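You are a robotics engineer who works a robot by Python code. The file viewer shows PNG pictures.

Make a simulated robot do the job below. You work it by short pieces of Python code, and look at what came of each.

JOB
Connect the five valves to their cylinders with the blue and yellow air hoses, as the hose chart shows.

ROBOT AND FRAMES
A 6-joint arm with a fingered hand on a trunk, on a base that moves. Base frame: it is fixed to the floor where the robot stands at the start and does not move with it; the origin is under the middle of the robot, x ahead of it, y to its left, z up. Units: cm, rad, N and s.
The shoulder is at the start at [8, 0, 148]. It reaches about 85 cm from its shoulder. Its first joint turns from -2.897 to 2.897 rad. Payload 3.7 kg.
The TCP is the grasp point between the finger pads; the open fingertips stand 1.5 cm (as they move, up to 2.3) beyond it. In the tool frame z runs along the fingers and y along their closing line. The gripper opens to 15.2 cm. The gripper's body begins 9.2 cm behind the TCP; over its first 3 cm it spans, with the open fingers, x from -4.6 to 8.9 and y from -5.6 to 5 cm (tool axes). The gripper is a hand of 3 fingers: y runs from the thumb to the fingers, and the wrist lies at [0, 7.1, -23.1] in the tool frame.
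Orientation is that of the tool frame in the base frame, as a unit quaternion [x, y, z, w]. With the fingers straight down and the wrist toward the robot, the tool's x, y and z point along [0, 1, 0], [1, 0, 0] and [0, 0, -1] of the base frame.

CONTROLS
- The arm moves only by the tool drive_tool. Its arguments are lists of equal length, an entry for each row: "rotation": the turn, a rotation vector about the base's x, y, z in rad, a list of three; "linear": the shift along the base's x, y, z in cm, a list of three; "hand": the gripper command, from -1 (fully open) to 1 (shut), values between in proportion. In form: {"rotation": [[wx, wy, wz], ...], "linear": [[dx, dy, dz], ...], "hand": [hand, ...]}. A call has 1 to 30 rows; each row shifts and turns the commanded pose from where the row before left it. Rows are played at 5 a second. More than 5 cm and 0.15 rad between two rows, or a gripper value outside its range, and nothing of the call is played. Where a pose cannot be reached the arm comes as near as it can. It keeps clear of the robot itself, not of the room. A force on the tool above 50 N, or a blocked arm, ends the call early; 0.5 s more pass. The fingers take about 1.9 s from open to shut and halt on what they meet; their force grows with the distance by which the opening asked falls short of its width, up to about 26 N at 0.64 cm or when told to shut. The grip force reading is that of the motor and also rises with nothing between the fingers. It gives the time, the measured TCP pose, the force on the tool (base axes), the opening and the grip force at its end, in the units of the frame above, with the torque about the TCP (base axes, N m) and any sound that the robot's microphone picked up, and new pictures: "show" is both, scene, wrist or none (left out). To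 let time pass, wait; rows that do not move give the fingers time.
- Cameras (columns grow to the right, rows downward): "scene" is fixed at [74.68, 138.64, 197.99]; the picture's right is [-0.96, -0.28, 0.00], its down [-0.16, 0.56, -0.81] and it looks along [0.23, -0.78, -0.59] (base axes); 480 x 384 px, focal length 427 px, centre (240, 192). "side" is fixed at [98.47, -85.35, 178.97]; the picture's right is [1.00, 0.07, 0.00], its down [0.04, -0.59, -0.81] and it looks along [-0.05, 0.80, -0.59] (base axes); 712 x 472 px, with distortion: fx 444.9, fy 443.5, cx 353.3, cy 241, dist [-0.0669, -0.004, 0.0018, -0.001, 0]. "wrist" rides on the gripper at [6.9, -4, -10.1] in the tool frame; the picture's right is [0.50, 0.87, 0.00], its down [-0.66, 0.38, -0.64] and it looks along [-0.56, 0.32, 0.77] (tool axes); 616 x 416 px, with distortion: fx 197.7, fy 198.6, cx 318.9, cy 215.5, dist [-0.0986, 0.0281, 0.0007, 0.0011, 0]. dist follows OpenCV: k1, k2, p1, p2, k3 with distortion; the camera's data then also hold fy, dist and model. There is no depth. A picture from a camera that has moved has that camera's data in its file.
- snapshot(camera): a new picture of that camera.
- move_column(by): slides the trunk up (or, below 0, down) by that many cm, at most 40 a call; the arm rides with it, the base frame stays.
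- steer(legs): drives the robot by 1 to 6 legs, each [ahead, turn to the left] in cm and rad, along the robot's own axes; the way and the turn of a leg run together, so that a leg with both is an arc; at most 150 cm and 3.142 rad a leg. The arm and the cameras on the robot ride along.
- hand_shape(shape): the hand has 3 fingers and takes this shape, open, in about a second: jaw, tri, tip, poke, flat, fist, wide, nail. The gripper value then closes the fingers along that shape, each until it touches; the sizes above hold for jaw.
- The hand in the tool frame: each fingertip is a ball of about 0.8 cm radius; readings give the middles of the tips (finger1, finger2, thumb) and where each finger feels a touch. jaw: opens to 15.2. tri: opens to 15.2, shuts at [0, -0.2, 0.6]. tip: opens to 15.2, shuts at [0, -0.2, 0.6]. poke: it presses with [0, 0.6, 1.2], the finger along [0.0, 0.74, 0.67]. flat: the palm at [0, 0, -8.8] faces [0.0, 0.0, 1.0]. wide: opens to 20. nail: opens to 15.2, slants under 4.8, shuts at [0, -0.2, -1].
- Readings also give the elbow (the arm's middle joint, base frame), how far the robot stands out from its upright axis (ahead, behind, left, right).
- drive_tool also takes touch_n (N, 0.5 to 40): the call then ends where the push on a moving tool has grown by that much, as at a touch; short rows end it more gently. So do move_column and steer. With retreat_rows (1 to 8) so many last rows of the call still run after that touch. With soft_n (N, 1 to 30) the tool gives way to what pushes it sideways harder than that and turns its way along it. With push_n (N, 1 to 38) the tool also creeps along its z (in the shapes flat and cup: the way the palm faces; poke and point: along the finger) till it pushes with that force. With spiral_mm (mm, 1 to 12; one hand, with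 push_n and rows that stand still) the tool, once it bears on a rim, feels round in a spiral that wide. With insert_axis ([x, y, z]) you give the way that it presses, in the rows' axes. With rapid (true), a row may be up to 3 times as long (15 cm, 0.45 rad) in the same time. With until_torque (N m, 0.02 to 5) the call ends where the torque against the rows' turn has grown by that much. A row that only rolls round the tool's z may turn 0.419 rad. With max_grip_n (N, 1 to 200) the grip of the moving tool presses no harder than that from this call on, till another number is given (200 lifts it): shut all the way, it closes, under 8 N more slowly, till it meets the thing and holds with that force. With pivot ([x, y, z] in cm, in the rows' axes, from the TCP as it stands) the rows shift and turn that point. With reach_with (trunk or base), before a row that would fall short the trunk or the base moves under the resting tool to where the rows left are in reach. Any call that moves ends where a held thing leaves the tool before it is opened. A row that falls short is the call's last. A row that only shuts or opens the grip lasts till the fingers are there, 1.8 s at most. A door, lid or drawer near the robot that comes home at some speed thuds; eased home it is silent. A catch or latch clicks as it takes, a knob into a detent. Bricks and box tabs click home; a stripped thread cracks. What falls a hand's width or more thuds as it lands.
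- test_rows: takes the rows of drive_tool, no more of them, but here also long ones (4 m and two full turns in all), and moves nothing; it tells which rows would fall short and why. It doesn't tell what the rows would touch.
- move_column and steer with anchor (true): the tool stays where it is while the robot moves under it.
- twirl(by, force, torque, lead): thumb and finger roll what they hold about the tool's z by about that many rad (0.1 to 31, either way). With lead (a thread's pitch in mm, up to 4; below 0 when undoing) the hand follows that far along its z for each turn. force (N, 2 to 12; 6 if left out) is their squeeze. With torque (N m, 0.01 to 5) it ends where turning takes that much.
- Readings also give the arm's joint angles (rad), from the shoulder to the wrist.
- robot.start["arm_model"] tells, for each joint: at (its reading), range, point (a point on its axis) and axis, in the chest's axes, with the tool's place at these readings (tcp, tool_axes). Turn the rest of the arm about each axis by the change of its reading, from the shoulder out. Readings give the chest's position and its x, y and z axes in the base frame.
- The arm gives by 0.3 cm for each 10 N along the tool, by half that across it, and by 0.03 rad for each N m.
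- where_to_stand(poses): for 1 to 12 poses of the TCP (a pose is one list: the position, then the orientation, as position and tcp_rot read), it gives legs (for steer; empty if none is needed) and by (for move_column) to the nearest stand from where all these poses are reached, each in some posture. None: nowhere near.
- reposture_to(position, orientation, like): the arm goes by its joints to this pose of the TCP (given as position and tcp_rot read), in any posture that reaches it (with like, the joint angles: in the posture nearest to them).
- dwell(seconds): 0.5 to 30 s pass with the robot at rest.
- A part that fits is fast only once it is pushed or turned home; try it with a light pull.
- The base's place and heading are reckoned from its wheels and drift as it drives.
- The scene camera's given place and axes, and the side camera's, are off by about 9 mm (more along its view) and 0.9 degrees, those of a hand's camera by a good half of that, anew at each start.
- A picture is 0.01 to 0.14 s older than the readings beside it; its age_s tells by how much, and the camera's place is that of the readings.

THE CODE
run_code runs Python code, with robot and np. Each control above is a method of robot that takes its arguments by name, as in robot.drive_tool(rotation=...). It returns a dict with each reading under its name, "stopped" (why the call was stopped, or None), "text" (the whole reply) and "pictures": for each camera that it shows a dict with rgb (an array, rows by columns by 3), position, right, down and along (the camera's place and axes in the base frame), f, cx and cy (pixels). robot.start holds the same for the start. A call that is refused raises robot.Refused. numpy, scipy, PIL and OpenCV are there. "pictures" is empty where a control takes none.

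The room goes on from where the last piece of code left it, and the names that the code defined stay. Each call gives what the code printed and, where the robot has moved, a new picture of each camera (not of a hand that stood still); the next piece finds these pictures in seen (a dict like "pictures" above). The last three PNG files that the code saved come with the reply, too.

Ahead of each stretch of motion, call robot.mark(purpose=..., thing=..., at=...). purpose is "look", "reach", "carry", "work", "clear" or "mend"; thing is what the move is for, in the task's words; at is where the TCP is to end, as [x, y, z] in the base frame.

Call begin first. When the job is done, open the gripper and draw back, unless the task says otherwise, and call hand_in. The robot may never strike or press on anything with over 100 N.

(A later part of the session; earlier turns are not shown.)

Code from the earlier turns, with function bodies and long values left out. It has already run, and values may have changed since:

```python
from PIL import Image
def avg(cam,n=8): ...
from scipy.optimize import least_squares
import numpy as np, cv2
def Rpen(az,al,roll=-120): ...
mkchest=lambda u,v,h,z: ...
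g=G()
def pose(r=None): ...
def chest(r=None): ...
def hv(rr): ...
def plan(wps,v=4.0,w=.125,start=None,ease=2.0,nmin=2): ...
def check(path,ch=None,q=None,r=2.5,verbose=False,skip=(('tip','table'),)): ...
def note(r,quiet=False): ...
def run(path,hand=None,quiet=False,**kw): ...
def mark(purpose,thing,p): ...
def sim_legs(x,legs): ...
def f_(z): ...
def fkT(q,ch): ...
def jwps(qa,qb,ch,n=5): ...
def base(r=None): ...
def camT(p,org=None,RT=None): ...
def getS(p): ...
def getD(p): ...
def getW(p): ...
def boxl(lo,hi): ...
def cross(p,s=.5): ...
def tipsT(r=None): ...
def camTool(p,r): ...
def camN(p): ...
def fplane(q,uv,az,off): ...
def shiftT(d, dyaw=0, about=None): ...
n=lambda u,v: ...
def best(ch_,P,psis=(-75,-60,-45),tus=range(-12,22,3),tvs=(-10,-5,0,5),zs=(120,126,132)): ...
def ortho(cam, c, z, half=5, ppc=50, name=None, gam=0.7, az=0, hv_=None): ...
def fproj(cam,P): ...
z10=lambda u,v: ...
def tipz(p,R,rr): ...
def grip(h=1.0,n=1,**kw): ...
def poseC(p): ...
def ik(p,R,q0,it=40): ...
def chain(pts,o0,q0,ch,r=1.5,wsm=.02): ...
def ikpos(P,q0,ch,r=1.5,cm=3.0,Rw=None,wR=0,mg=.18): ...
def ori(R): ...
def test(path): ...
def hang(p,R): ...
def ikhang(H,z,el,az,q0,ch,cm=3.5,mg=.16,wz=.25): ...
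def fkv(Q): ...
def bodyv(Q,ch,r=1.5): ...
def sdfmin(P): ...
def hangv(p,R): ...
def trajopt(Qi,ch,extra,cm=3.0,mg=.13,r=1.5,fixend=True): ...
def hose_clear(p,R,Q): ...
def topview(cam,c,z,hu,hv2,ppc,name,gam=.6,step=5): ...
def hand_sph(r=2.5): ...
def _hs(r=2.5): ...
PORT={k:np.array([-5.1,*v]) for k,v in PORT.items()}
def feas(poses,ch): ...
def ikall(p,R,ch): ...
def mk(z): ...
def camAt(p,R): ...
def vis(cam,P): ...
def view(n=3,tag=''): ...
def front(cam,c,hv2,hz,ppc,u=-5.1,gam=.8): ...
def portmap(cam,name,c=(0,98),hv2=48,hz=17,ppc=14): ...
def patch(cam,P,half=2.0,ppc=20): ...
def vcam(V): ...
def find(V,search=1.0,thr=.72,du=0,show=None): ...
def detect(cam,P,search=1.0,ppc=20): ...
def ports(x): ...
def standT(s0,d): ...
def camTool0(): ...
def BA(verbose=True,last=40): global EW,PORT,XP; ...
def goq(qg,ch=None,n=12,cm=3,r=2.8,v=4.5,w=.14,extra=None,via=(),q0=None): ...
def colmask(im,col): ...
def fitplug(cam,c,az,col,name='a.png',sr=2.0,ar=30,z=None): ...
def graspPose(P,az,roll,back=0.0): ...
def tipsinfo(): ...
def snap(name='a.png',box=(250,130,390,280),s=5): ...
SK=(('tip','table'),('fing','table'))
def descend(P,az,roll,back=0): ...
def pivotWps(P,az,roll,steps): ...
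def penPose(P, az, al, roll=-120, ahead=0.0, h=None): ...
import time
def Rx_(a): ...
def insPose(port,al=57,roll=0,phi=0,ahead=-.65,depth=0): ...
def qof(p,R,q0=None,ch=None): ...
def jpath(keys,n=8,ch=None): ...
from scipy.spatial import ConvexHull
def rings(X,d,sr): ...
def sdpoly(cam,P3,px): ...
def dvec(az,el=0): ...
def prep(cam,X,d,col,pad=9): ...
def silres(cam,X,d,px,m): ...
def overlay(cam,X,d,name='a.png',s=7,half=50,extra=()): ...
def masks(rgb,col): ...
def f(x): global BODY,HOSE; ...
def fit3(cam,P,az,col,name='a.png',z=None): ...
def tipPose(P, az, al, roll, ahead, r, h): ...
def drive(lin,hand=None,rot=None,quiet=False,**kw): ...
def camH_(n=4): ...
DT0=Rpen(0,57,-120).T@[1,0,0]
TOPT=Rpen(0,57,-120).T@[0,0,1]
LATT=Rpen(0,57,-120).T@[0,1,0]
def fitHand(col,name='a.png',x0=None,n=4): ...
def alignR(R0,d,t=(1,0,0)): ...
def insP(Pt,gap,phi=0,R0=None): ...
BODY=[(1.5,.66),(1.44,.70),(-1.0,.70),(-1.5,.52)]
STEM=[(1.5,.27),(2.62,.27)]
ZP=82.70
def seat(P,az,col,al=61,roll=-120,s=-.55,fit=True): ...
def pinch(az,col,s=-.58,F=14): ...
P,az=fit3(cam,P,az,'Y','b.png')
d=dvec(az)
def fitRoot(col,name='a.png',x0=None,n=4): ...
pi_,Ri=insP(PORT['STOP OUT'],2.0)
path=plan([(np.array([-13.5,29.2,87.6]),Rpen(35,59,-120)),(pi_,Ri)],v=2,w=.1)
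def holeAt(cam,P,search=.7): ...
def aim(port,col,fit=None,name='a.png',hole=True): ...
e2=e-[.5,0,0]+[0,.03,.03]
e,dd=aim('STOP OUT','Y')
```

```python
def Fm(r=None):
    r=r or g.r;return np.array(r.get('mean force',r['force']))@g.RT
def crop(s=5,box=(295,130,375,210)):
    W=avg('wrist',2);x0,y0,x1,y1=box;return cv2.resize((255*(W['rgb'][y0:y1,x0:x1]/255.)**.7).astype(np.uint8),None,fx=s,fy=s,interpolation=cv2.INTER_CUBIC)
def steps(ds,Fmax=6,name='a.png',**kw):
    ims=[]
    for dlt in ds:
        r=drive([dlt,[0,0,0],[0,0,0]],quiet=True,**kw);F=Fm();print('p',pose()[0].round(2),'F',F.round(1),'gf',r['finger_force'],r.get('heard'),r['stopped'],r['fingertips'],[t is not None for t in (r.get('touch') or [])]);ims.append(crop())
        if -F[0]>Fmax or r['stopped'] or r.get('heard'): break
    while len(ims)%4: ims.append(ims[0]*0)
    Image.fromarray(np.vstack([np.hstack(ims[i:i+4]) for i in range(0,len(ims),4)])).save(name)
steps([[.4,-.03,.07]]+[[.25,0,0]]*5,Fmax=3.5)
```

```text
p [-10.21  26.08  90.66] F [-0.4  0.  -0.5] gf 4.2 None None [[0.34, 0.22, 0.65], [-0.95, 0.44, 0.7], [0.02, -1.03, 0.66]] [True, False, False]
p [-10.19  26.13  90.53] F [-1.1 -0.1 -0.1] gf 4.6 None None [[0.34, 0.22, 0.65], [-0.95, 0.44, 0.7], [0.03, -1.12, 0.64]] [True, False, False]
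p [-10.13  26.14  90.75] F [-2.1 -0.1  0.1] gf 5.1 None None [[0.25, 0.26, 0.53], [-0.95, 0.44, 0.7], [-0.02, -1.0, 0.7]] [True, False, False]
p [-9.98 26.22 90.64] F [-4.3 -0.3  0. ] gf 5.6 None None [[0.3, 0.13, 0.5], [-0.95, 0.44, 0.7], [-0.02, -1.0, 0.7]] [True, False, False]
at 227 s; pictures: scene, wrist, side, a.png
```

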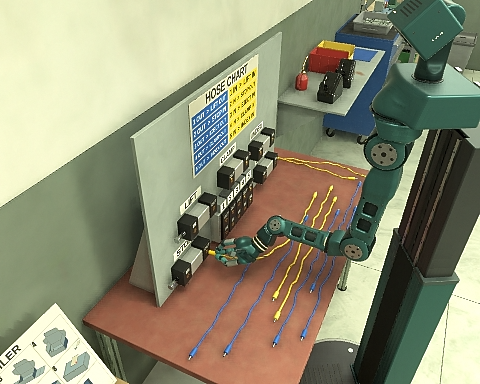

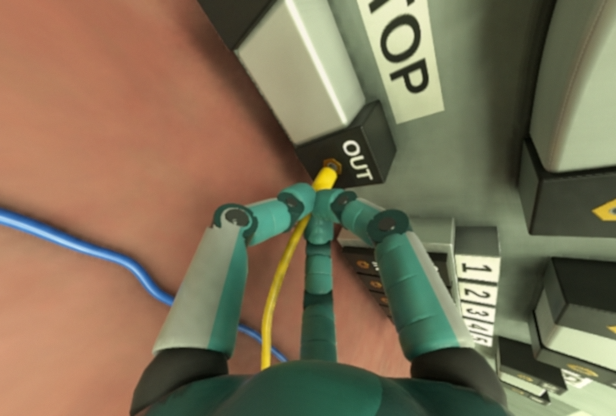

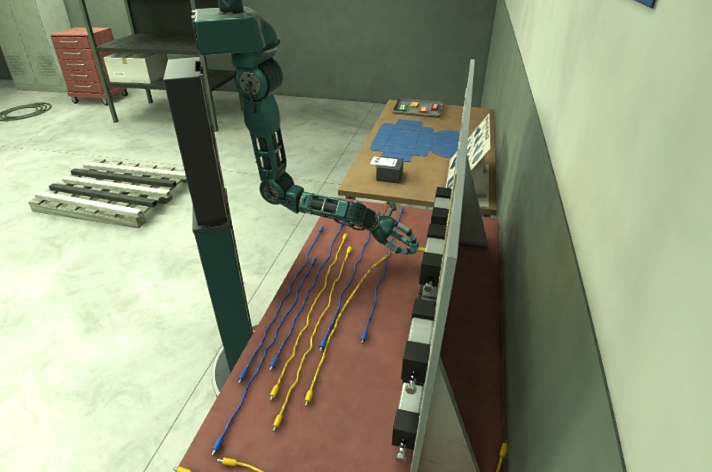

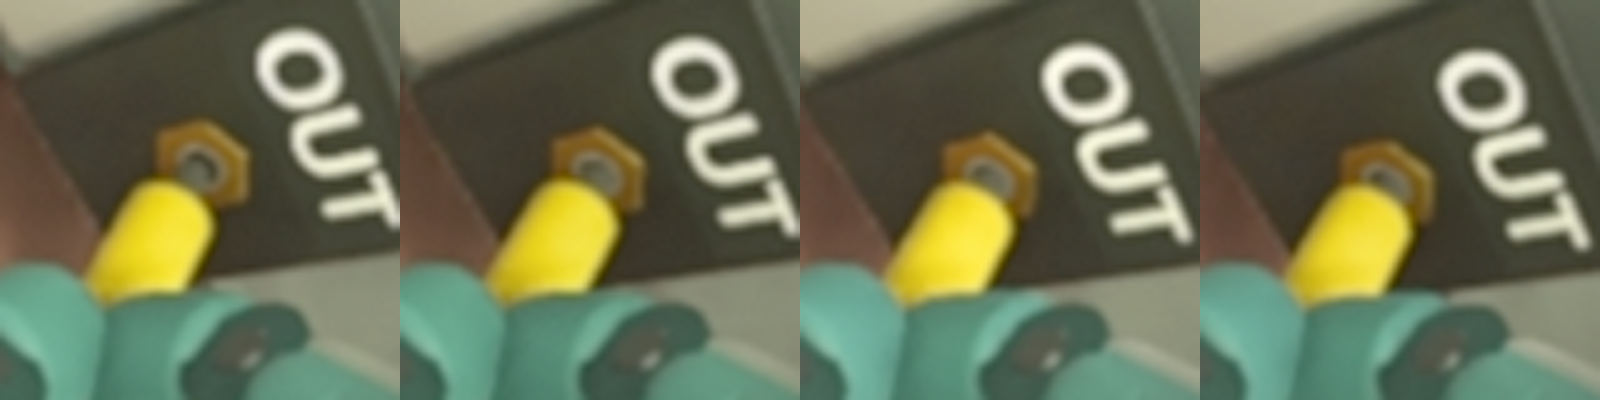

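```python
steps([[.25,0,0]]*8,Fmax=10,max_grip_n=20)
```

```text
p [-9.75 26.16 90.69] F [-4.2 -0.2  0.5] gf 5.0 None None [[0.3, 0.13, 0.5], [-0.95, 0.44, 0.7], [-0.02, -1.0, 0.7]] [True, False, False]
p [-9.57 26.08 90.52] F [-6.3 -0.1  0.2] gf 4.7 None None [[0.17, 0.09, 0.54], [-0.95, 0.44, 0.7], [-0.02, -1.0, 0.7]] [True, False, False]
p [-9.35 26.17 90.48] F [-9.  -0.3  0.5] gf 5.1 None None [[0.17, 0.09, 0.54], [-0.95, 0.44, 0.7], [-0.02, -1.0, 0.7]] [True, False, False]
p [-9.26 26.31 90.68] F [-10.5  -0.6   0.4] gf 5.4 None None [[0.25, 0.1, 0.41], [-0.95, 0.44, 0.7], [-0.02, -1.0, 0.7]] [True, False, False]
at 230 s; pictures: scene, wrist, side, a.png
```

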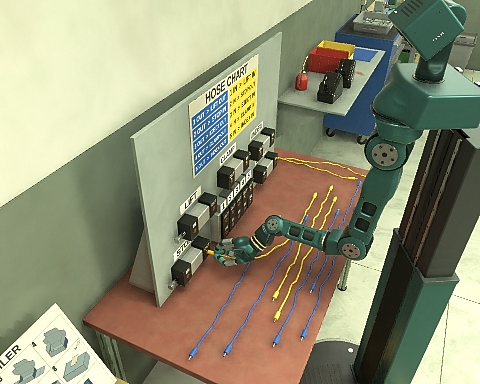

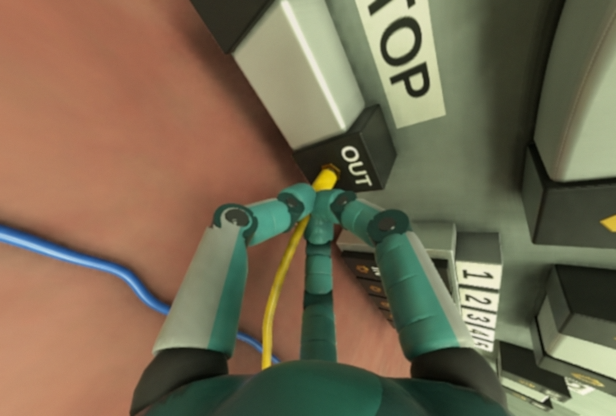

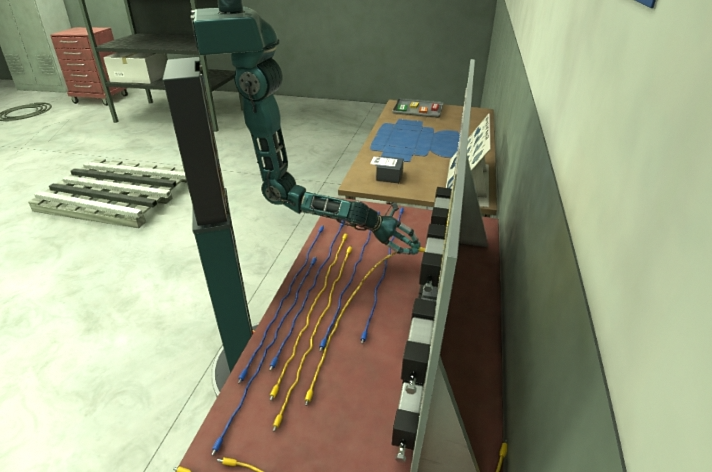

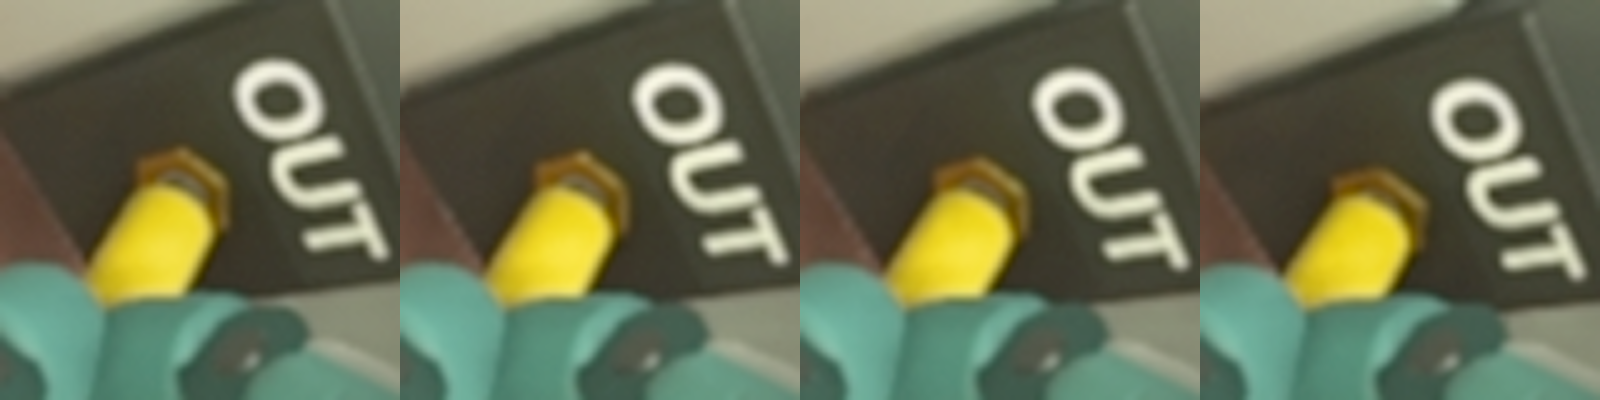

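```python
steps([[.25,0,0]]*8,Fmax=24)
```

```text
p [-9.12 26.22 90.7 ] F [-13.   -0.6   1. ] gf 4.7 None None [[0.05, 0.06, 0.42], [-0.76, 0.51, 0.72], [-0.02, -1.0, 0.7]] [True, True, True]
p [-8.97 26.29 90.65] F [-13.9   0.3   1.2] gf 5.2 None None [[0.05, 0.06, 0.42], [-0.76, 0.51, 0.72], [-0.02, -1.0, 0.7]] [True, True, True]
p [-8.64 26.17 90.74] F [-13.5  -0.1   1.5] gf 10.5 None None [[0.08, -0.03, 0.42], [-0.94, 0.44, 0.71], [-0.05, -0.85, 0.64]] [False, True, True]
p [-8.58 26.16 90.71] F [-16.5  -0.9   2.5] gf 19.2 None None [[-0.01, -0.04, 0.4], [-0.94, 0.44, 0.71], [-0.05, -0.85, 0.64]] [True, True, True]
p [-8.57 26.35 90.66] F [-20.6  -0.4   3.4] gf 19.6 None None [[-0.01, 0.03, 0.32], [-0.94, 0.44, 0.71], [-0.05, -0.85, 0.64]] [True, True, True]
p [-8.56 26.35 90.65] F [-24.   -0.9   4.6] gf 19.6 None None [[-0.01, 0.03, 0.32], [-0.94, 0.44, 0.71], [-0.05, -0.85, 0.64]] [True, True, True]
p [-8.53 26.35 90.65] F [-27.3  -1.    5.9] gf 20.0 None None [[-0.01, 0.03, 0.32], [-0.94, 0.44, 0.71], [-0.05, -0.85, 0.64]] [True, True, True]
at 236 s; pictures: scene, wrist, side, a.png
```

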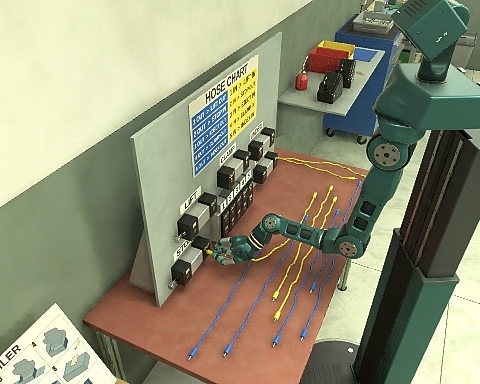

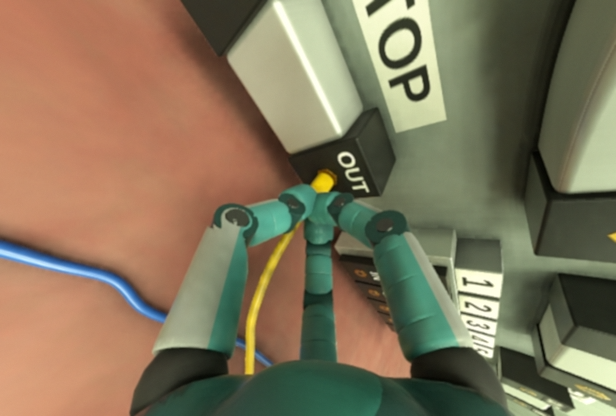

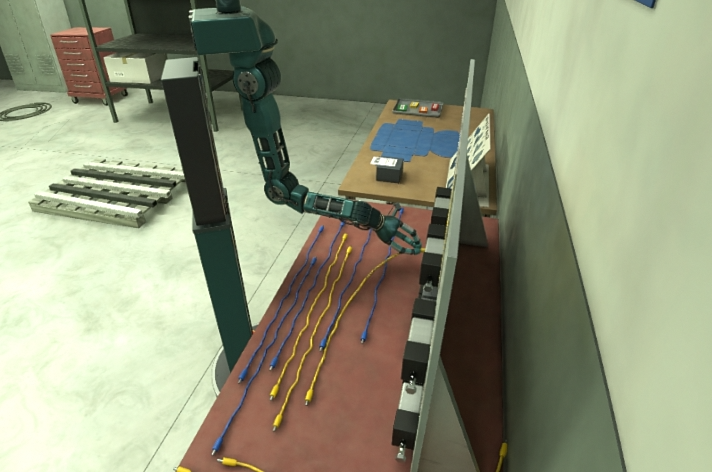

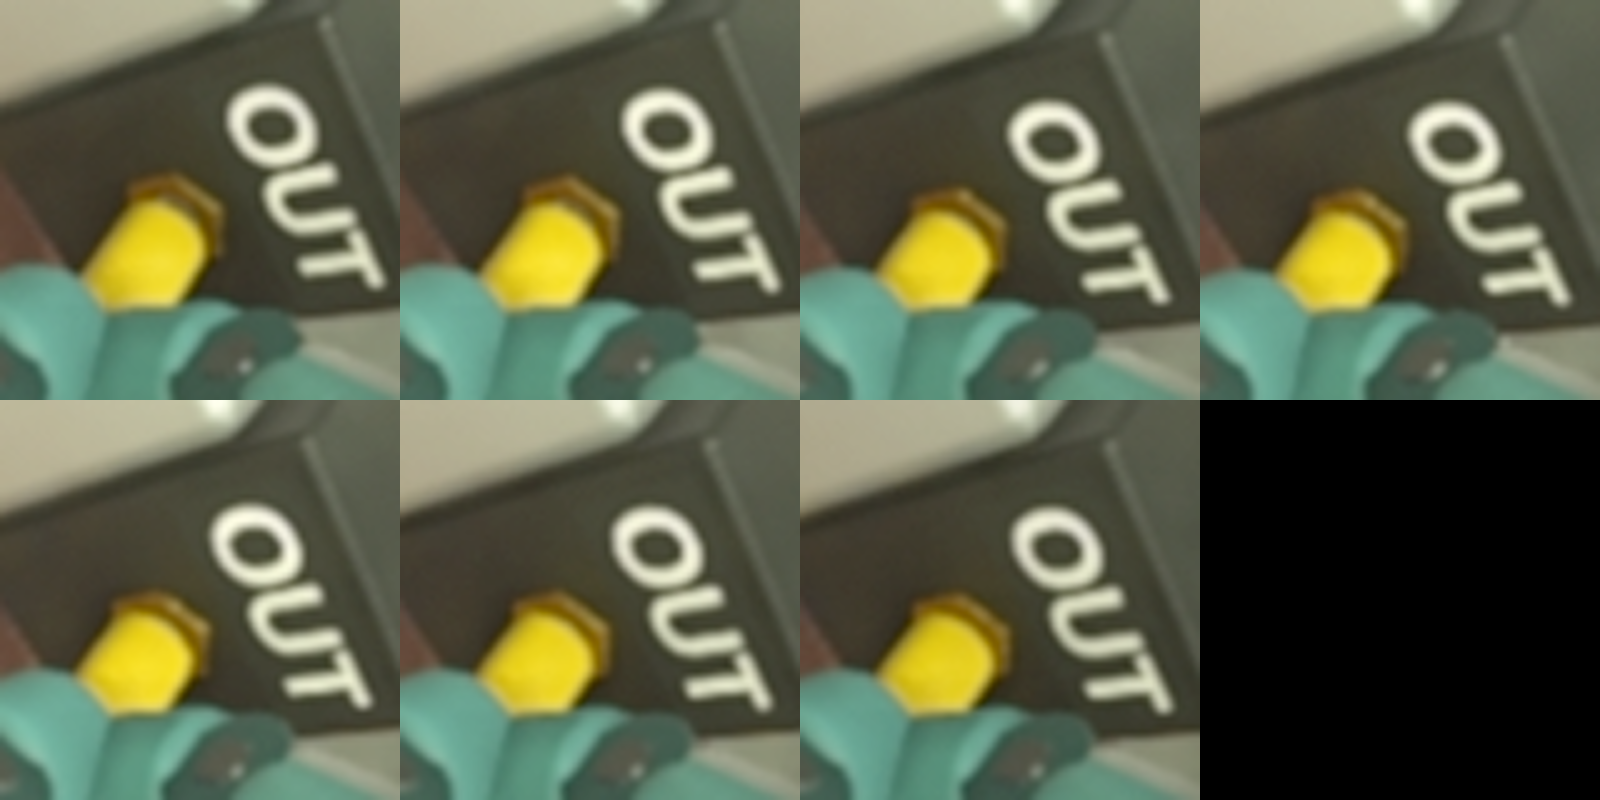

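```python
cam=getW(avg('wrist',4));H,s=holeAt(cam,PORT['STOP OUT']) if False else (PORT['STOP OUT'],0)
def fitIn(cam,port,col,name='b.png'):
    x=np.array([PORT[port][0]-1.5,*PORT[port][1:],0,0])
    for it in range(2):
        px,m=prep(cam,x[:3],dvec(x[3]*30,x[4]*30),col,8-3*it)
        s=least_squares(lambda x:np.r_[silres(cam,x[:3],dvec(x[3]*30,x[4]*30),px,m),(x[1:3]-PORT[port][1:])/.12,x[3:]*30/3],x,loss='soft_l1',f_scale=.5);x=s.x
    overlay(cam,x[:3],dvec(x[3]*30,x[4]*30),name,s=8,half=45);print('front gap %.2f'%(PORT[port][0]-x[0]-1.5),x[1:3]-PORT[port][1:],x[3:]*30)
fitIn(cam,'STOP OUT','Y')
ims=[]
for dl in (-1.0,-.7,-.3,-.2,-.2,-.2):
    r=drive([[dl,0,0],[0,0,0],[0,0,0]],quiet=True);F=Fm();print(pose()[0],F.round(1),r['finger_force'],r.get('heard'),r['stopped']);ims.append(crop())
    if F[0]>2.5 or r['stopped']:break
Image.fromarray(np.hstack(ims[-4:])).save('a.png')
```

```text
front gap 0.06 [-0.01  0.02] [-0.23  0.42]
[-8.55 26.36 90.66] [-13.7  -0.8   2.8] 20.0 None None
[-8.69 26.33 90.72] [-2.1 -0.   1.6] 19.0 None None
[-8.84 26.18 90.59] [1.7 0.2 1.7] 20.1 None None
[-8.95 26.33 90.59] [2.3 0.4 0.6] 20.2 None None
[-9.11 26.28 90.66] [4. 0. 1.] 5.4 None None
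at 240 s; pictures: scene, wrist, side, b.png, a.png
```

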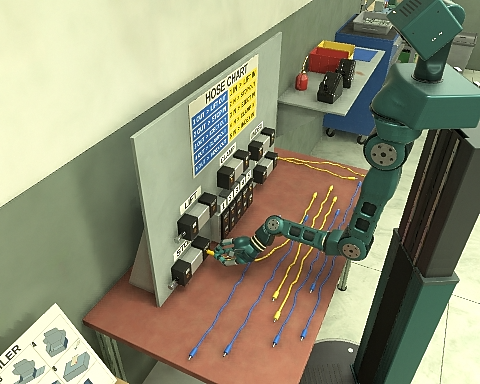

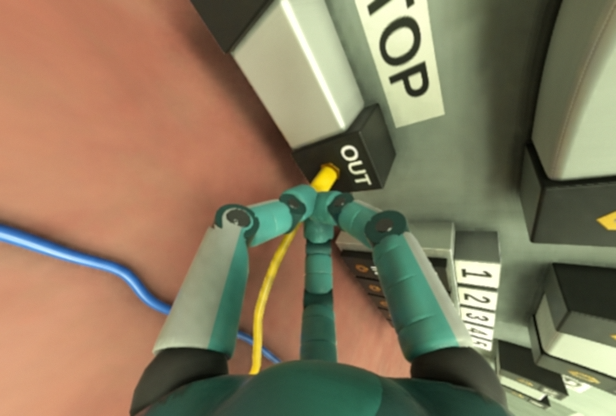

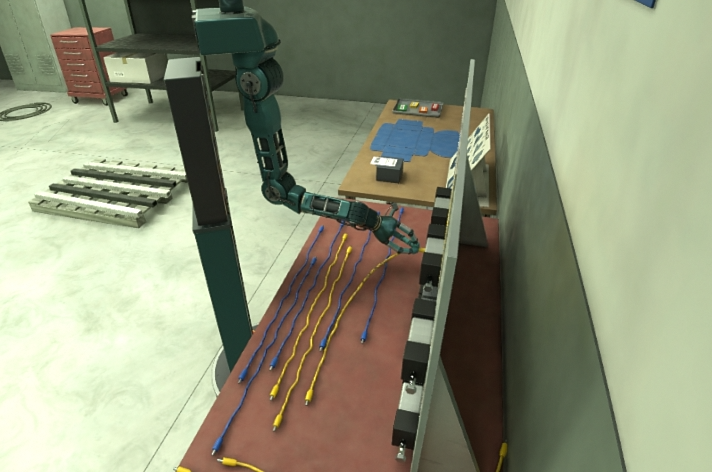

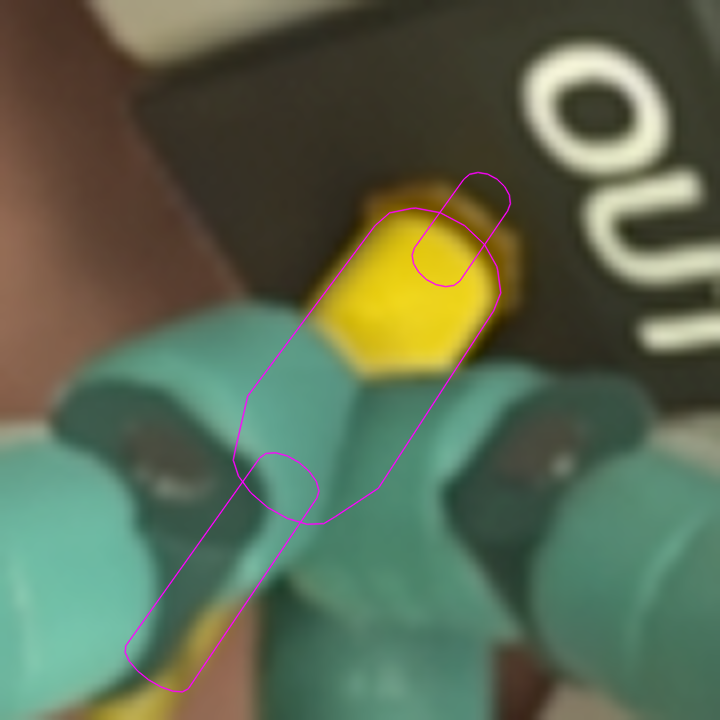

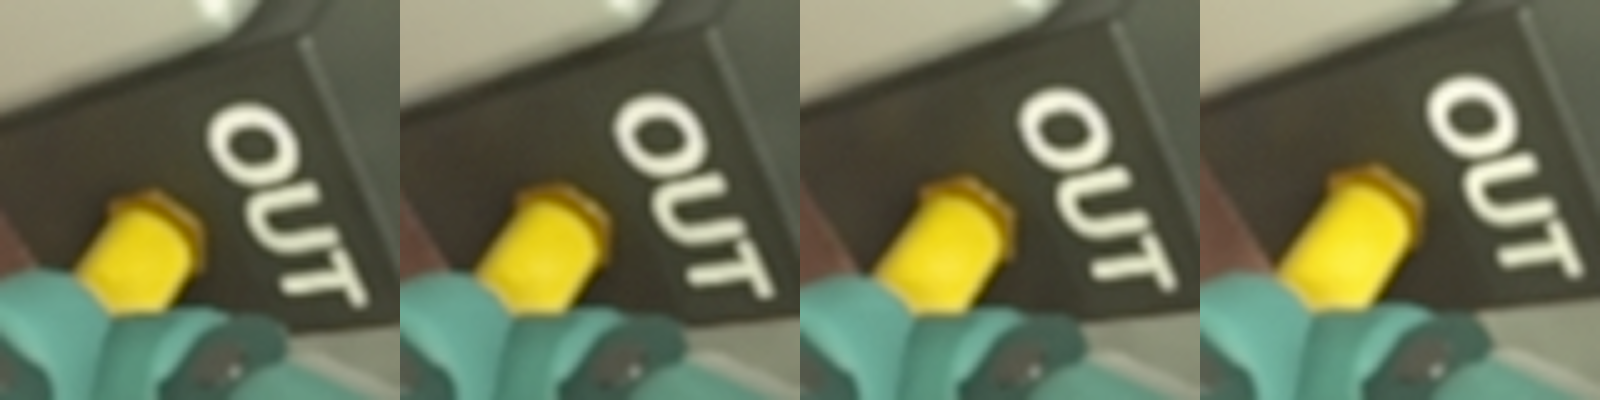

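```python
g.filled.add('STOP OUT')
D=getD(avg('side',8));topview(D,[-28,-5],82.6,26,62,11,'a.png')
ch=chest()
def marg(q):
    if q is None: return -1
    return min(q[5]+2.0,-q[5]-.25,3-abs(q[6]),q[3]-.3,2.5-q[3])
def pickP(P,az,roll=-120,al=57): return tipPose([P[0],P[1],ZP],az,al,roll,-2.25,1.4,82.93)
PLUG0=(np.array([1.31,.77,5.23])-2.62*g.plug[1],g.plug[1].copy());print(PLUG0)
def insQ(port,ch,phi=0,gap=0):
    X,d=PLUG0;R=alignR(Rx_(phi)@Rpen(0,57,-120),d);p=PORT[port]-[gap,0,0]-R@(X+2.62*d);return qof(p,R,ch=ch),p,R
t0=time.time()
for zc in (132,138,144):
    c_=mkchest(-63,17.2,.52,zc)
    print(zc,{k:round(marg(insQ(k,c_)[0]),2) for k in PORT})
    for nm,P_,a in [('Y3R',(-29,-35),-90),('Y2R',(-32.8,-40.3),-90),('B5R',(-18.7,-8.9),-90),('B4R',(-29.1,-14.6),-90),('B5L',(-18.8,60.7),90),('B4L',(-27.6,54.7),90),('Y2L',(-32.3,28.5),90),('Y1L',(-36.4,36.6),90),('B3L',(-39.5,45.2),90)]:
        q=qof(*pickP(P_,a),ch=c_);print('   ',nm,round(marg(q),2),end='')
    print()
print(time.time()-t0)
```

```text
(array([0.31, 0.17, 2.88]), array([0.38, 0.23, 0.9 ]))
132 {'1IN': np.float64(0.52), '1OUT': np.float64(0.35), '2IN': np.float64(0.4), '2OUT': np.float64(0.25), '3IN': np.float64(0.32), '3OUT': np.float64(0.18), '4IN': np.float64(0.27), '4OUT': np.float64(0.13), '5IN': np.float64(0.25), '5OUT': np.float64(0.11), 'LIFT IN': np.float64(0.13), 'LIFT OUT': np.float64(0.07), 'STOP IN': np.float64(0.59), 'STOP OUT': np.float64(0.46), 'CLAMP IN': -1, 'CLAMP OUT': -1, 'INDEX IN': -1, 'INDEX OUT': -1, 'EJECT IN': -1, 'EJECT OUT': -1}
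    Y3R 0.67    Y2R 0.68    B5R 0.77    B4R 0.54    B5L 0.27    B4L 0.06    Y2L -1    Y1L -1    B3L -1
138 {'1IN': np.float64(0.67), '1OUT': np.float64(0.51), '2IN': np.float64(0.55), '2OUT': np.float64(0.4), '3IN': np.float64(0.47), '3OUT': np.float64(0.31), '4IN': np.float64(0.42), '4OUT': np.float64(0.26), '5IN': np.float64(0.42), '5OUT': np.float64(0.24), 'LIFT IN': np.float64(0.25), 'LIFT OUT': np.float64(0.2), 'STOP IN': np.float64(0.6), 'STOP OUT': np.float64(0.67), 'CLAMP IN': -1, 'CLAMP OUT': np.float64(0.05), 'INDEX IN': -1, 'INDEX OUT': np.float64(0.01), 'EJECT IN': -1, 'EJECT OUT': -1}
    Y3R 0.44    Y2R 0.45    B5R 0.59    B4R 0.48    B5L -1    B4L 0.24    Y2L -1    Y1L -1    B3L 0.09
144 {'1IN': np.float64(0.82), '1OUT': np.float64(0.66), '2IN': np.float64(0.7), '2OUT': np.float64(0.54), '3IN': np.float64(0.63), '3OUT': np.float64(0.46), '4IN': np.float64(0.51), '4OUT': np.float64(0.41), '5IN': -1, '5OUT': np.float64(0.41), 'LIFT IN': np.float64(0.4), 'LIFT OUT': np.float64(0.35), 'STOP IN': np.float64(0.37), 'STOP OUT': np.float64(0.61), 'CLAMP IN': np.float64(0.05), 'CLAMP OUT': np.float64(0.18), 'INDEX IN': -1, 'INDEX OUT': np.float64(0.14), 'EJECT IN': -1, 'EJECT OUT': -1}
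    Y3R 0.17    Y2R 0.04    B5R 0.37    B4R 0.25    B5L -1    B4L 0.46    Y2L -1    Y1L 0.06    B3L 0.27
3.080173969268799
at 240 s; pictures: a.png
```

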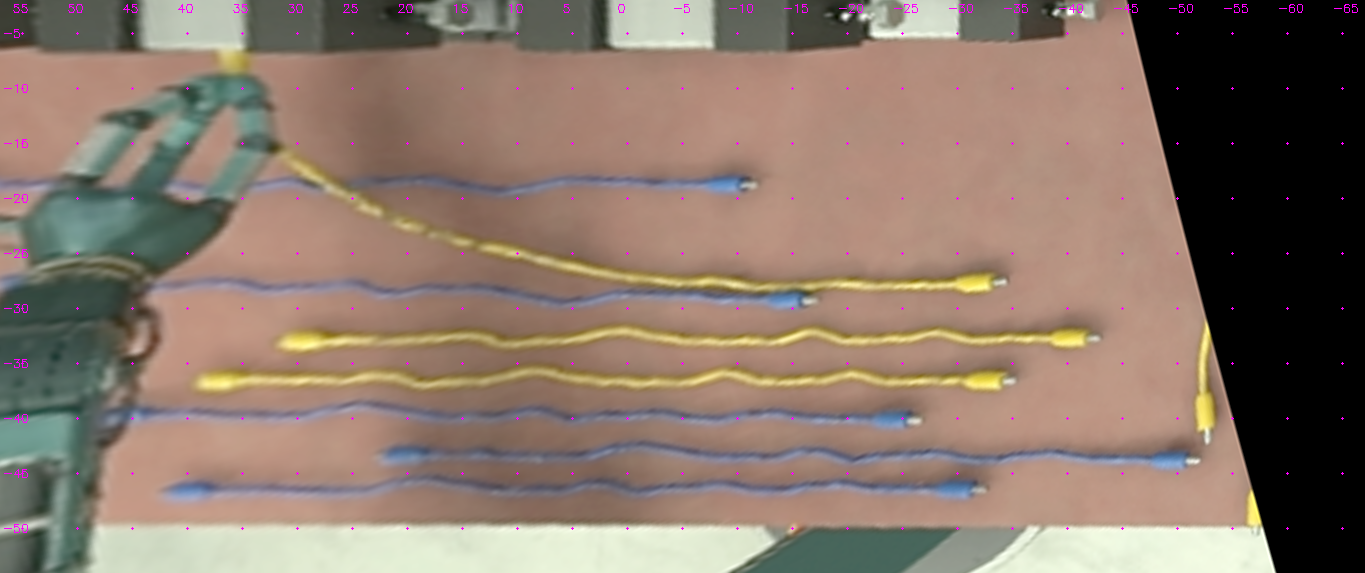

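```python
def hoverP(P,az,roll=-120):
    p,R=tipPose([P[0],P[1],ZP],az,57,roll,-2.25,1.6,82.93);return p-4*R[:,2]+[0,0,.9],R
P,az=np.array([-27.6,-31.3,ZP]),-88
ph,Rh=hoverP(P,az);p0,R0=pose()
wps=[(p0+[-.6,0,.5],R0,.6),(p0+[-3.5,-.5,4],R0,2.5),(np.array([-20,8,97]),Rpen(-30,55,-120)),(np.array([-26.5,-16,93]),Rpen(-75,56,-120)),(ph,Rh,3)]
path=plan(wps);check(path,r=1.7,skip=SK);ok=test(path)
if ok and g.ok:
    mark('reach','yellow hose, other end',pickP(P,az)[0])
    run(path,hand=hv(1.6),max_grip_n=12)
    cam=getW(avg('wrist',3));P,az=fit3(cam,P,az,'Y')
```

```text
rows 21 ikerr 0.00 dq 0.16 jmargin 0.49 q_end [ 1.47  0.25  0.    1.1   0.37 -0.59  1.1 ] [(1.7, 'tip', 'STOP', 0), (2.8, 'fing', 'STOP', 0), (6.2, 'fing', 'LIFT', 0)]
every row is in reach
t 245.7 stop None p [-28.08 -25.83  87.21] F [-0.25  0.26  0.  ] w 1.69 gf 0.1 {"joints allow a turn about the tool's z of": [0.524, -2.094], 'stops so far': 1}
   off target [-0.28 -0.22  0.19] ang 0.007
fit3 [-27.44 -31.92  82.7 ] az -87.2 rms 0.11
at 246 s; pictures: scene, wrist, side, a.png
```

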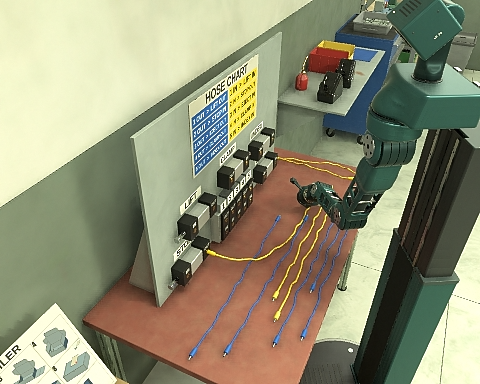

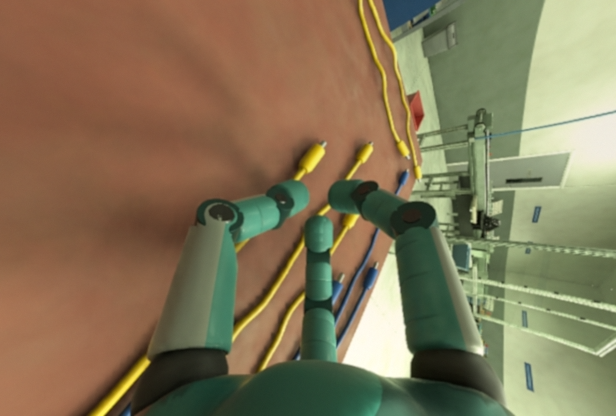

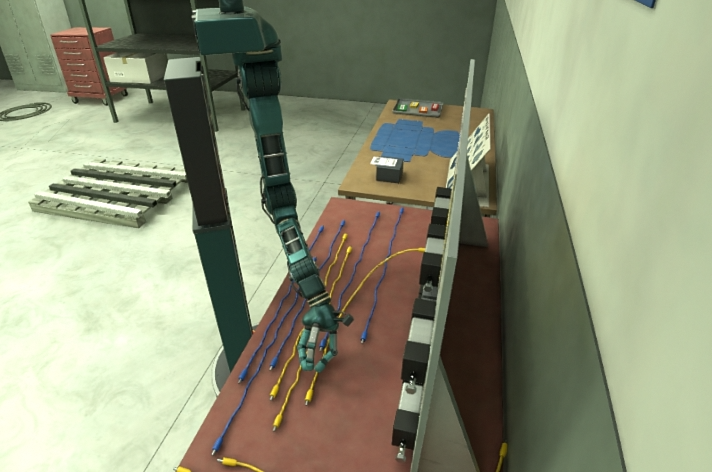

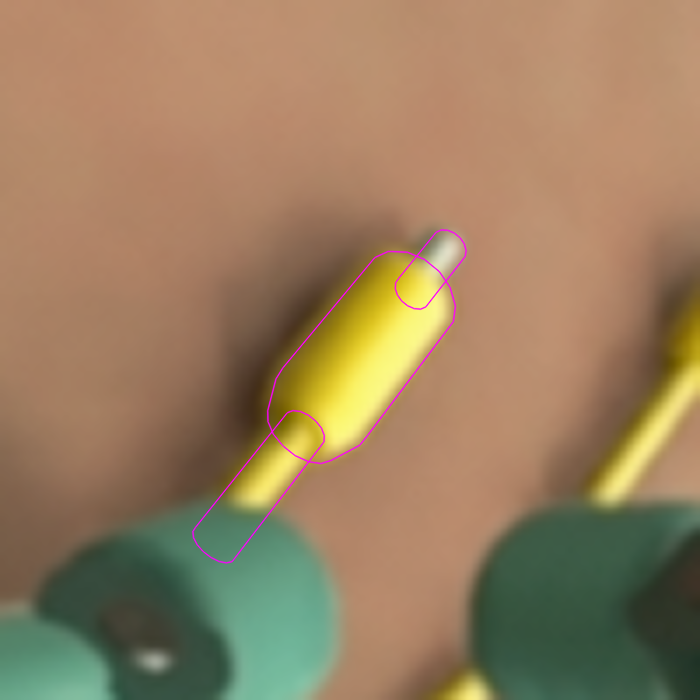

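```python
def masks(rgb,col):
    f=rgb.astype(np.float32);R_,G_,B_=f[...,0],f[...,1],f[...,2];S=R_+G_+B_+30
    fing=((G_-R_)/S>.03)&((B_-G_)/S<.015)&((G_-B_)/S<.17)
    y=(G_-B_)-.5*(R_-G_)-12 if col=='Y' else (B_-G_)+.25*(G_-R_)+15
    return np.clip(y/np.maximum(cv2.dilate(y,np.ones((5,5)))*.9,70 if col=='Y' else 40),0,1),fing
def seatR(P,az,col,roll=-120,s=-2.3,r=1.6,via=True):
    pa,Ra=tipPose(P,az,57,roll,s,r,82.98)
    path=plan(([(pa-1.0*Ra[:,2]+[0,0,.9],Ra,1.6)] if via else [])+[(pa,Ra,.9)]);check(path,r=r,skip=SK);assert g.ok
    run(path,hand=hv(r),quiet=True)
    drive([[0,0,0]]*2,push_n=2.5,insert_axis=[0,0,-1],quiet=True);tipsinfo()
    W=avg('wrist',3);cam=getW(W);P,az=fit3(cam,P,az,col,'b.png');pc,Rc=poseC(W);t=pc+np.array(g.r['fingertips'])@Rc.T;m=(t[1]+t[2])/2-P
    g.off=(m@dvec(az),m@dvec(az+90));g.th=t[1:,2];print('pinch s %.2f lat %.2f h'%g.off,t[1:,2]);return P,az
def pinchR(az,col,s=-2.3,F=12,dz=.22,lift=True):
    d=dvec(az);ds=np.clip(s-g.off[0],-.6,.6);dl=np.clip(-g.off[1],-.3,.3);h0=g.hand
    first=[ds*d+dl*dvec(az+90)] if np.hypot(ds,dl)>.12 else []
    r=drive(first+[[0,0,-dz/2],[0,0,-dz/2],[0,0,0],[0,0,0]],hand=[h0]*len(first)+[1]*4,max_grip_n=F);print(g.r['fingertips'],tipsT()[:,2])
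    if lift:
        r=drive([[0,0,.4],[0,0,.6]]);print(g.r['fingertips']);fitRoot(col)
P,az=fit3(cam,P,az,'Y',None)
P,az=seatR(P,az,'Y')
if abs(g.off[1])<.5 and abs(g.off[0]+2.3)<.7 and g.th.max()<83.15: pinchR(az,'Y')
```

```text
fit3 [-27.42 -31.89  82.7 ] az -87.1 rms 0.11
rows 6 ikerr 0.01 dq 0.13 jmargin 0.57 q_end [ 1.53  0.47  0.    0.6   0.74 -0.39  0.66] [(4.1, 'palm', 'table', 6), (8.9, 'flange', 'table', 6), (9.6, 'cam', 'table', 6)]
   r [1.65 1.63 1.58] z [0.56 0.68 0.64] touch [None, [-2.18, 0.64, 1.18], [-0.47, -1.61, 1.53]]
fit3 [-27.33 -31.76  82.7 ] az -89.7 rms 0.15
pinch s -2.21 lat -0.03 h [82.84 82.93]
t 249.1 stop None p [-27.55 -29.42  83.8 ] F [ 0.4  -1.15  5.5 ] w 0.02 gf 5.0 {'mean force': [0.23, 1.86, 6.8], 'touch': [[0.36, 0.15, 1.52], None, [-0.5, -1.32, 1.59]], "joints allow a turn about the tool's z of": [0.0, -0.873], 'stops so far': 1}
[[0.59, 0.3, 0.66], [-0.98, 0.51, 0.69], [-0.01, -1.22, 0.67]] [84.   82.92 82.92]
t 250.0 stop None p [-27.53 -29.38  84.56] F [-0.77 -0.24  1.1 ] w 0.11 gf 4.9 {"joints allow a turn about the tool's z of": [0.175, -1.047], 'stops so far': 1}
[[0.39, 0.18, 0.5], [-0.89, 0.61, 0.73], [0.0, -1.06, 0.67]]
root: ahead 0.91 lat -0.01 up -0.13 yaw -3.5 pitch -10.9 rms 0.13 tip [1.09 0.97 5.35]
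at 250 s; pictures: scene, wrist, side, b.png, a.png
```

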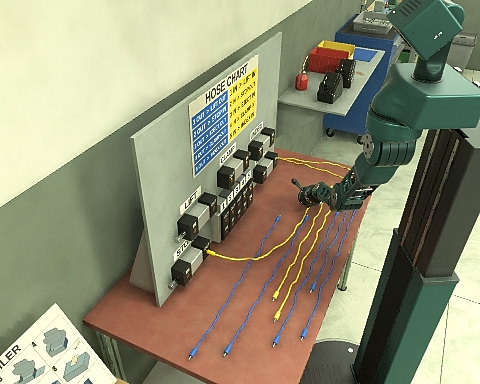

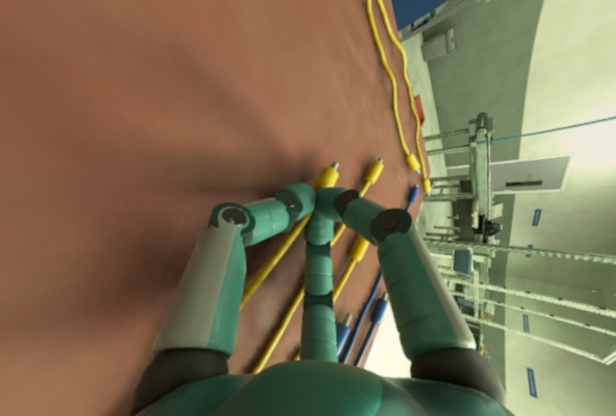

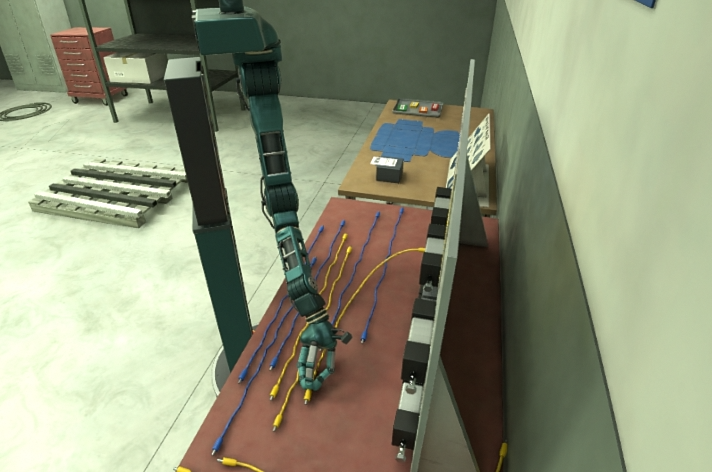

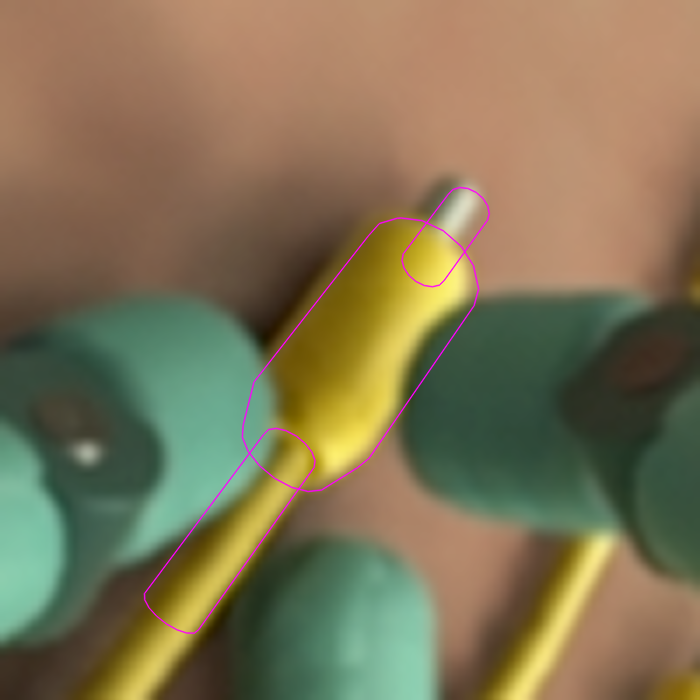

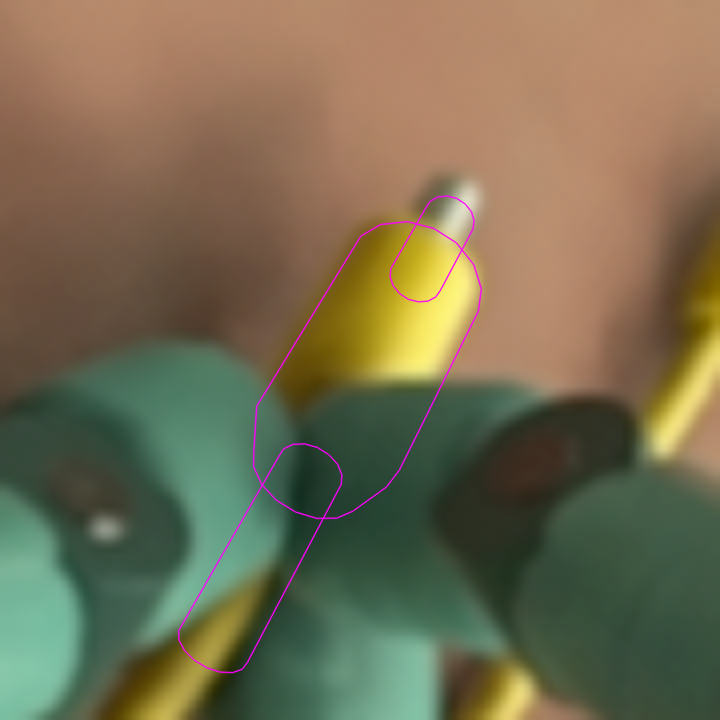

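```python
from scipy.ndimage import map_coordinates
def edges(cam,X,d,col,R_=3.0):
    img=cam['rgb'].astype(np.float32);parts={'b':rings(X,d,BODY),'s':rings(X,d,STEM),'h':rings(X,d,[(-1.45,.3),(-3.3,.3)])};out={}
    ts=np.arange(-R_-1.5,R_+1.6,.25)
    for k,P3 in parts.items():
        uv=fproj(cam,P3);H=uv[ConvexHull(uv).vertices];H=np.vstack([H,H[:1]]);L=np.r_[0,np.cumsum(np.linalg.norm(np.diff(H,axis=0),axis=1))]
        at=lambda s:np.c_[np.interp(s%L[-1],L,H[:,0]),np.interp(s%L[-1],L,H[:,1])]
        s=np.arange(0,L[-1],1.0);pt=at(s);tg=at(s+.8)-at(s-.8);tg/=np.linalg.norm(tg,axis=1)[:,None];nr=np.c_[tg[:,1],-tg[:,0]]
        if ((pt-uv.mean(0))*nr).sum()<0:nr=-nr
        keep=np.ones(len(pt),bool)
        for k2,P2 in parts.items():
            if k2!=k:keep&=sdpoly(cam,P2,pt+nr*(1.5 if k=='b' else 0))>(1.0 if k=='b' else 2.0)
        if k=='h':
            ax=fproj(cam,X-3*d)-fproj(cam,X-2*d);keep&=abs(nr@ax)/np.linalg.norm(ax)<.3
        res=[]
        for p_,n_ in zip(pt[keep],nr[keep]):
            xy=p_+ts[:,None]*n_;I=np.stack([map_coordinates(img[...,c],[xy[:,1],xy[:,0]],order=1,mode='nearest') for c in range(3)],1)
            S=I.sum(1)+30;fing=((I[:,1]-I[:,0])/S>.05)&((I[:,2]-I[:,1])/S<.0)&((I[:,1]-I[:,2])/S<.17)
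            if fing[abs(ts)<2.6].mean()>.15:continue
            F=I[(ts>-3.1)&(ts<-1.9)].mean(0);B=I[(ts>1.9)&(ts<3.1)].mean(0)
            if k!='s':
                if (col=='Y' and (F[1]-F[2])/(F.sum()+30)<.15) or (col=='B' and (F[2]-F[1])/(F.sum()+30)<.04):continue
                n=B-(B@F)*F/(F@F)
                if np.linalg.norm(n)<12:n=B-F
                f=I@n/np.linalg.norm(n);gr=np.gradient(f,ts)
            else: gr=np.linalg.norm(np.gradient(I,ts,axis=0),axis=1)
            gr=np.convolve(gr,np.hanning(7)/np.hanning(7).sum(),'same');w=np.clip(gr,0,None)*np.exp(-(ts/(R_ if k!='s' else R_*.8))**2/2)*(abs(ts)<=R_);i=w.argmax()
            if gr[i]<(4 if k!='s' else 7):continue
            sel=(abs(ts-ts[i])<1.3);ww=np.clip(gr[sel]-.4*gr[i],0,None);res.append(p_+n_*(ww@ts[sel])/ww.sum())
        out[k]=np.array(res).reshape(-1,2)
    return out
def edgeres(cam,X,d,E):
    return np.r_[sdpoly(cam,rings(X,d,BODY),E['b'])/.6,sdpoly(cam,rings(X,d,STEM),E['s'])/.7,sdpoly(cam,rings(X,d,[(-1,.3),(-4.5,.3)]),E['h'])/1.2]
def refine(cam,Xd,x,col,prior,name):
    for R_ in (3.5,2.5,2):
        E=edges(cam,*Xd(x),col,R_)
        s=least_squares(lambda x:np.r_[edgeres(cam,*Xd(x),E),prior(x)],x,loss='soft_l1',f_scale=1.);x=s.x
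    X,d=Xd(x);im=overlay(cam,X,d,None,s=8,half=45);c=fproj(cam,X).astype(int);o=np.array([np.clip(c[0]-45,0,526),np.clip(c[1]-45,0,326)])
    for k in E:
        for q in E[k]:cv2.circle(im,tuple(np.round((q-o+.5)*8-.5).astype(int)),2,(0,255,255) if k=='s' else (255,0,0),-1)
    if name:Image.fromarray(im).save(name)
    e=edgeres(cam,X,d,E);g.rms=float(np.median(abs(e))*.6*1.48) if len(e) else 9;g.ne=[len(E[k]) for k in 'bsh'];g.J=s.jac;g.im=im;return x
def fitRoot(col,name='a.png',x0=None,n=4):
    c,W=camH_(n);B=np.array([DT0,LATT,TOPT]);t=np.array(g.r['fingertips']);mid=(t[1]+t[2])/2
    def Xd(x):
        d=dvec(x[3]*30,x[4]*30)@B;return mid+x[:3]@B+1.5*d,d
    prior=lambda x:np.array([x[1]/.06,(x[2]+.25)/.12,(x[0]-.8)/.3,x[3]*30/3,(x[4]*30+6)/6])
    x=np.array([.8,0,-.25,0,-.2]) if x0 is None else np.array(x0)
    px,m=prep(c,*Xd(x),col,9)
    x=least_squares(lambda x:np.r_[silres(c,*Xd(x),px,m)*.5,prior(x)],x,loss='soft_l1',f_scale=.5).x
    x=refine(c,Xd,x,col,prior,name);X,d=Xd(x);g.plug=(X,d);g.px=x
    print('root: ahead %.2f lat %.2f up %.2f yaw %.1f pitch %.1f rms %.2f'%(*x[:3],x[3]*30,x[4]*30,g.rms),g.ne,'tip',X+2.62*d);return X,d
def fit3(cam,P,az,col,name='a.png',z=None):
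    z=z or ZP;x=np.array([P[0],P[1],az/30.]);Xd=lambda x:(np.r_[x[:2],z],dvec(x[2]*30))
    for it in range(2):
        px,m=prep(cam,*Xd(x),col,12-5*it);x=least_squares(lambda x:silres(cam,*Xd(x),px,m),x,loss='soft_l1',f_scale=.3).x
    x0=x.copy();x=refine(cam,Xd,x,col,lambda x:(x-x0)/[.5,.5,.3],name)
    P=np.r_[x[:2],z];print('fit3',P,'az %.1f rms %.2f'%(x[2]*30,g.rms),g.ne);return P,x[2]*30
X,d_=fitRoot('Y')
```

```text
root: ahead 0.54 lat -0.06 up -0.19 yaw 2.3 pitch -4.5 rms 0.35 [45, 12, 0] tip [1.42 0.73 4.87]
at 250 s; pictures: a.png
```

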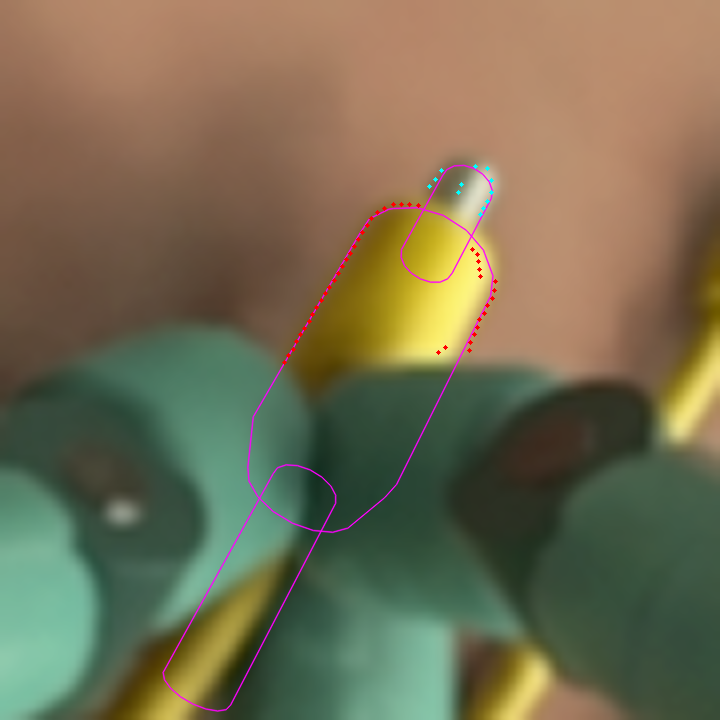

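```python
pi_,Ri=insP(PORT['2IN'],2.0);p0,R0=pose()
wps=[(p0+[1,2.5,7],Rpen(-82,57,-120),3),(np.array([-21,-15,99]),Rpen(-45,60,-120)),(np.array([-16,0,95]),Rpen(-8,61,-120)),(pi_+[-1,0,1.5],Ri,3),(pi_,Ri,1.5)]
path=plan(wps,v=3.5,w=.12);check(path,r=1.2,skip=SK);ok=test(path)
if ok and g.ok:
    mark('carry','yellow hose plug to valve 2 IN',pi_)
    run(path);print(g.r['fingertips'])
    e,dd=aim('2IN','Y')
```

```text
rows 20 ikerr 0.01 dq 0.21 jmargin 0.37 q_end [ 1.22  0.13  0.    1.22  0.89 -1.35 -0.15] [(4.7, 'palm', 'table', 0), (5.0, 'tip', 'valves', 20), (6.0, 'fing', 'valves', 20)]
every row is in reach
t 254.5 stop None p [-12.     5.89  86.93] F [ 0.28 -0.46  0.1 ] w 0.1 gf 5.2 {"joints allow a turn about the tool's z of": [2.443, -3.316], 'stops so far': 1}
   off target [ 0.17  0.09 -0.06] ang 0.005
[[0.39, 0.18, 0.5], [-0.89, 0.61, 0.73], [0.0, -1.06, 0.67]]
root: ahead 0.85 lat -0.16 up -0.35 yaw 3.0 pitch -3.9 rms 0.59 [47, 15, 0] tip [1.45 0.81 5.2 ]
hole [-5.1   5.33 86.09] 0.88 model [-5.1   5.67 86.07]
tip [-6.78  5.68 85.87] dir [1.   0.02 0.01] to hole [ 1.68 -0.34  0.22]
at 254 s; pictures: scene, wrist, side, a.png
```

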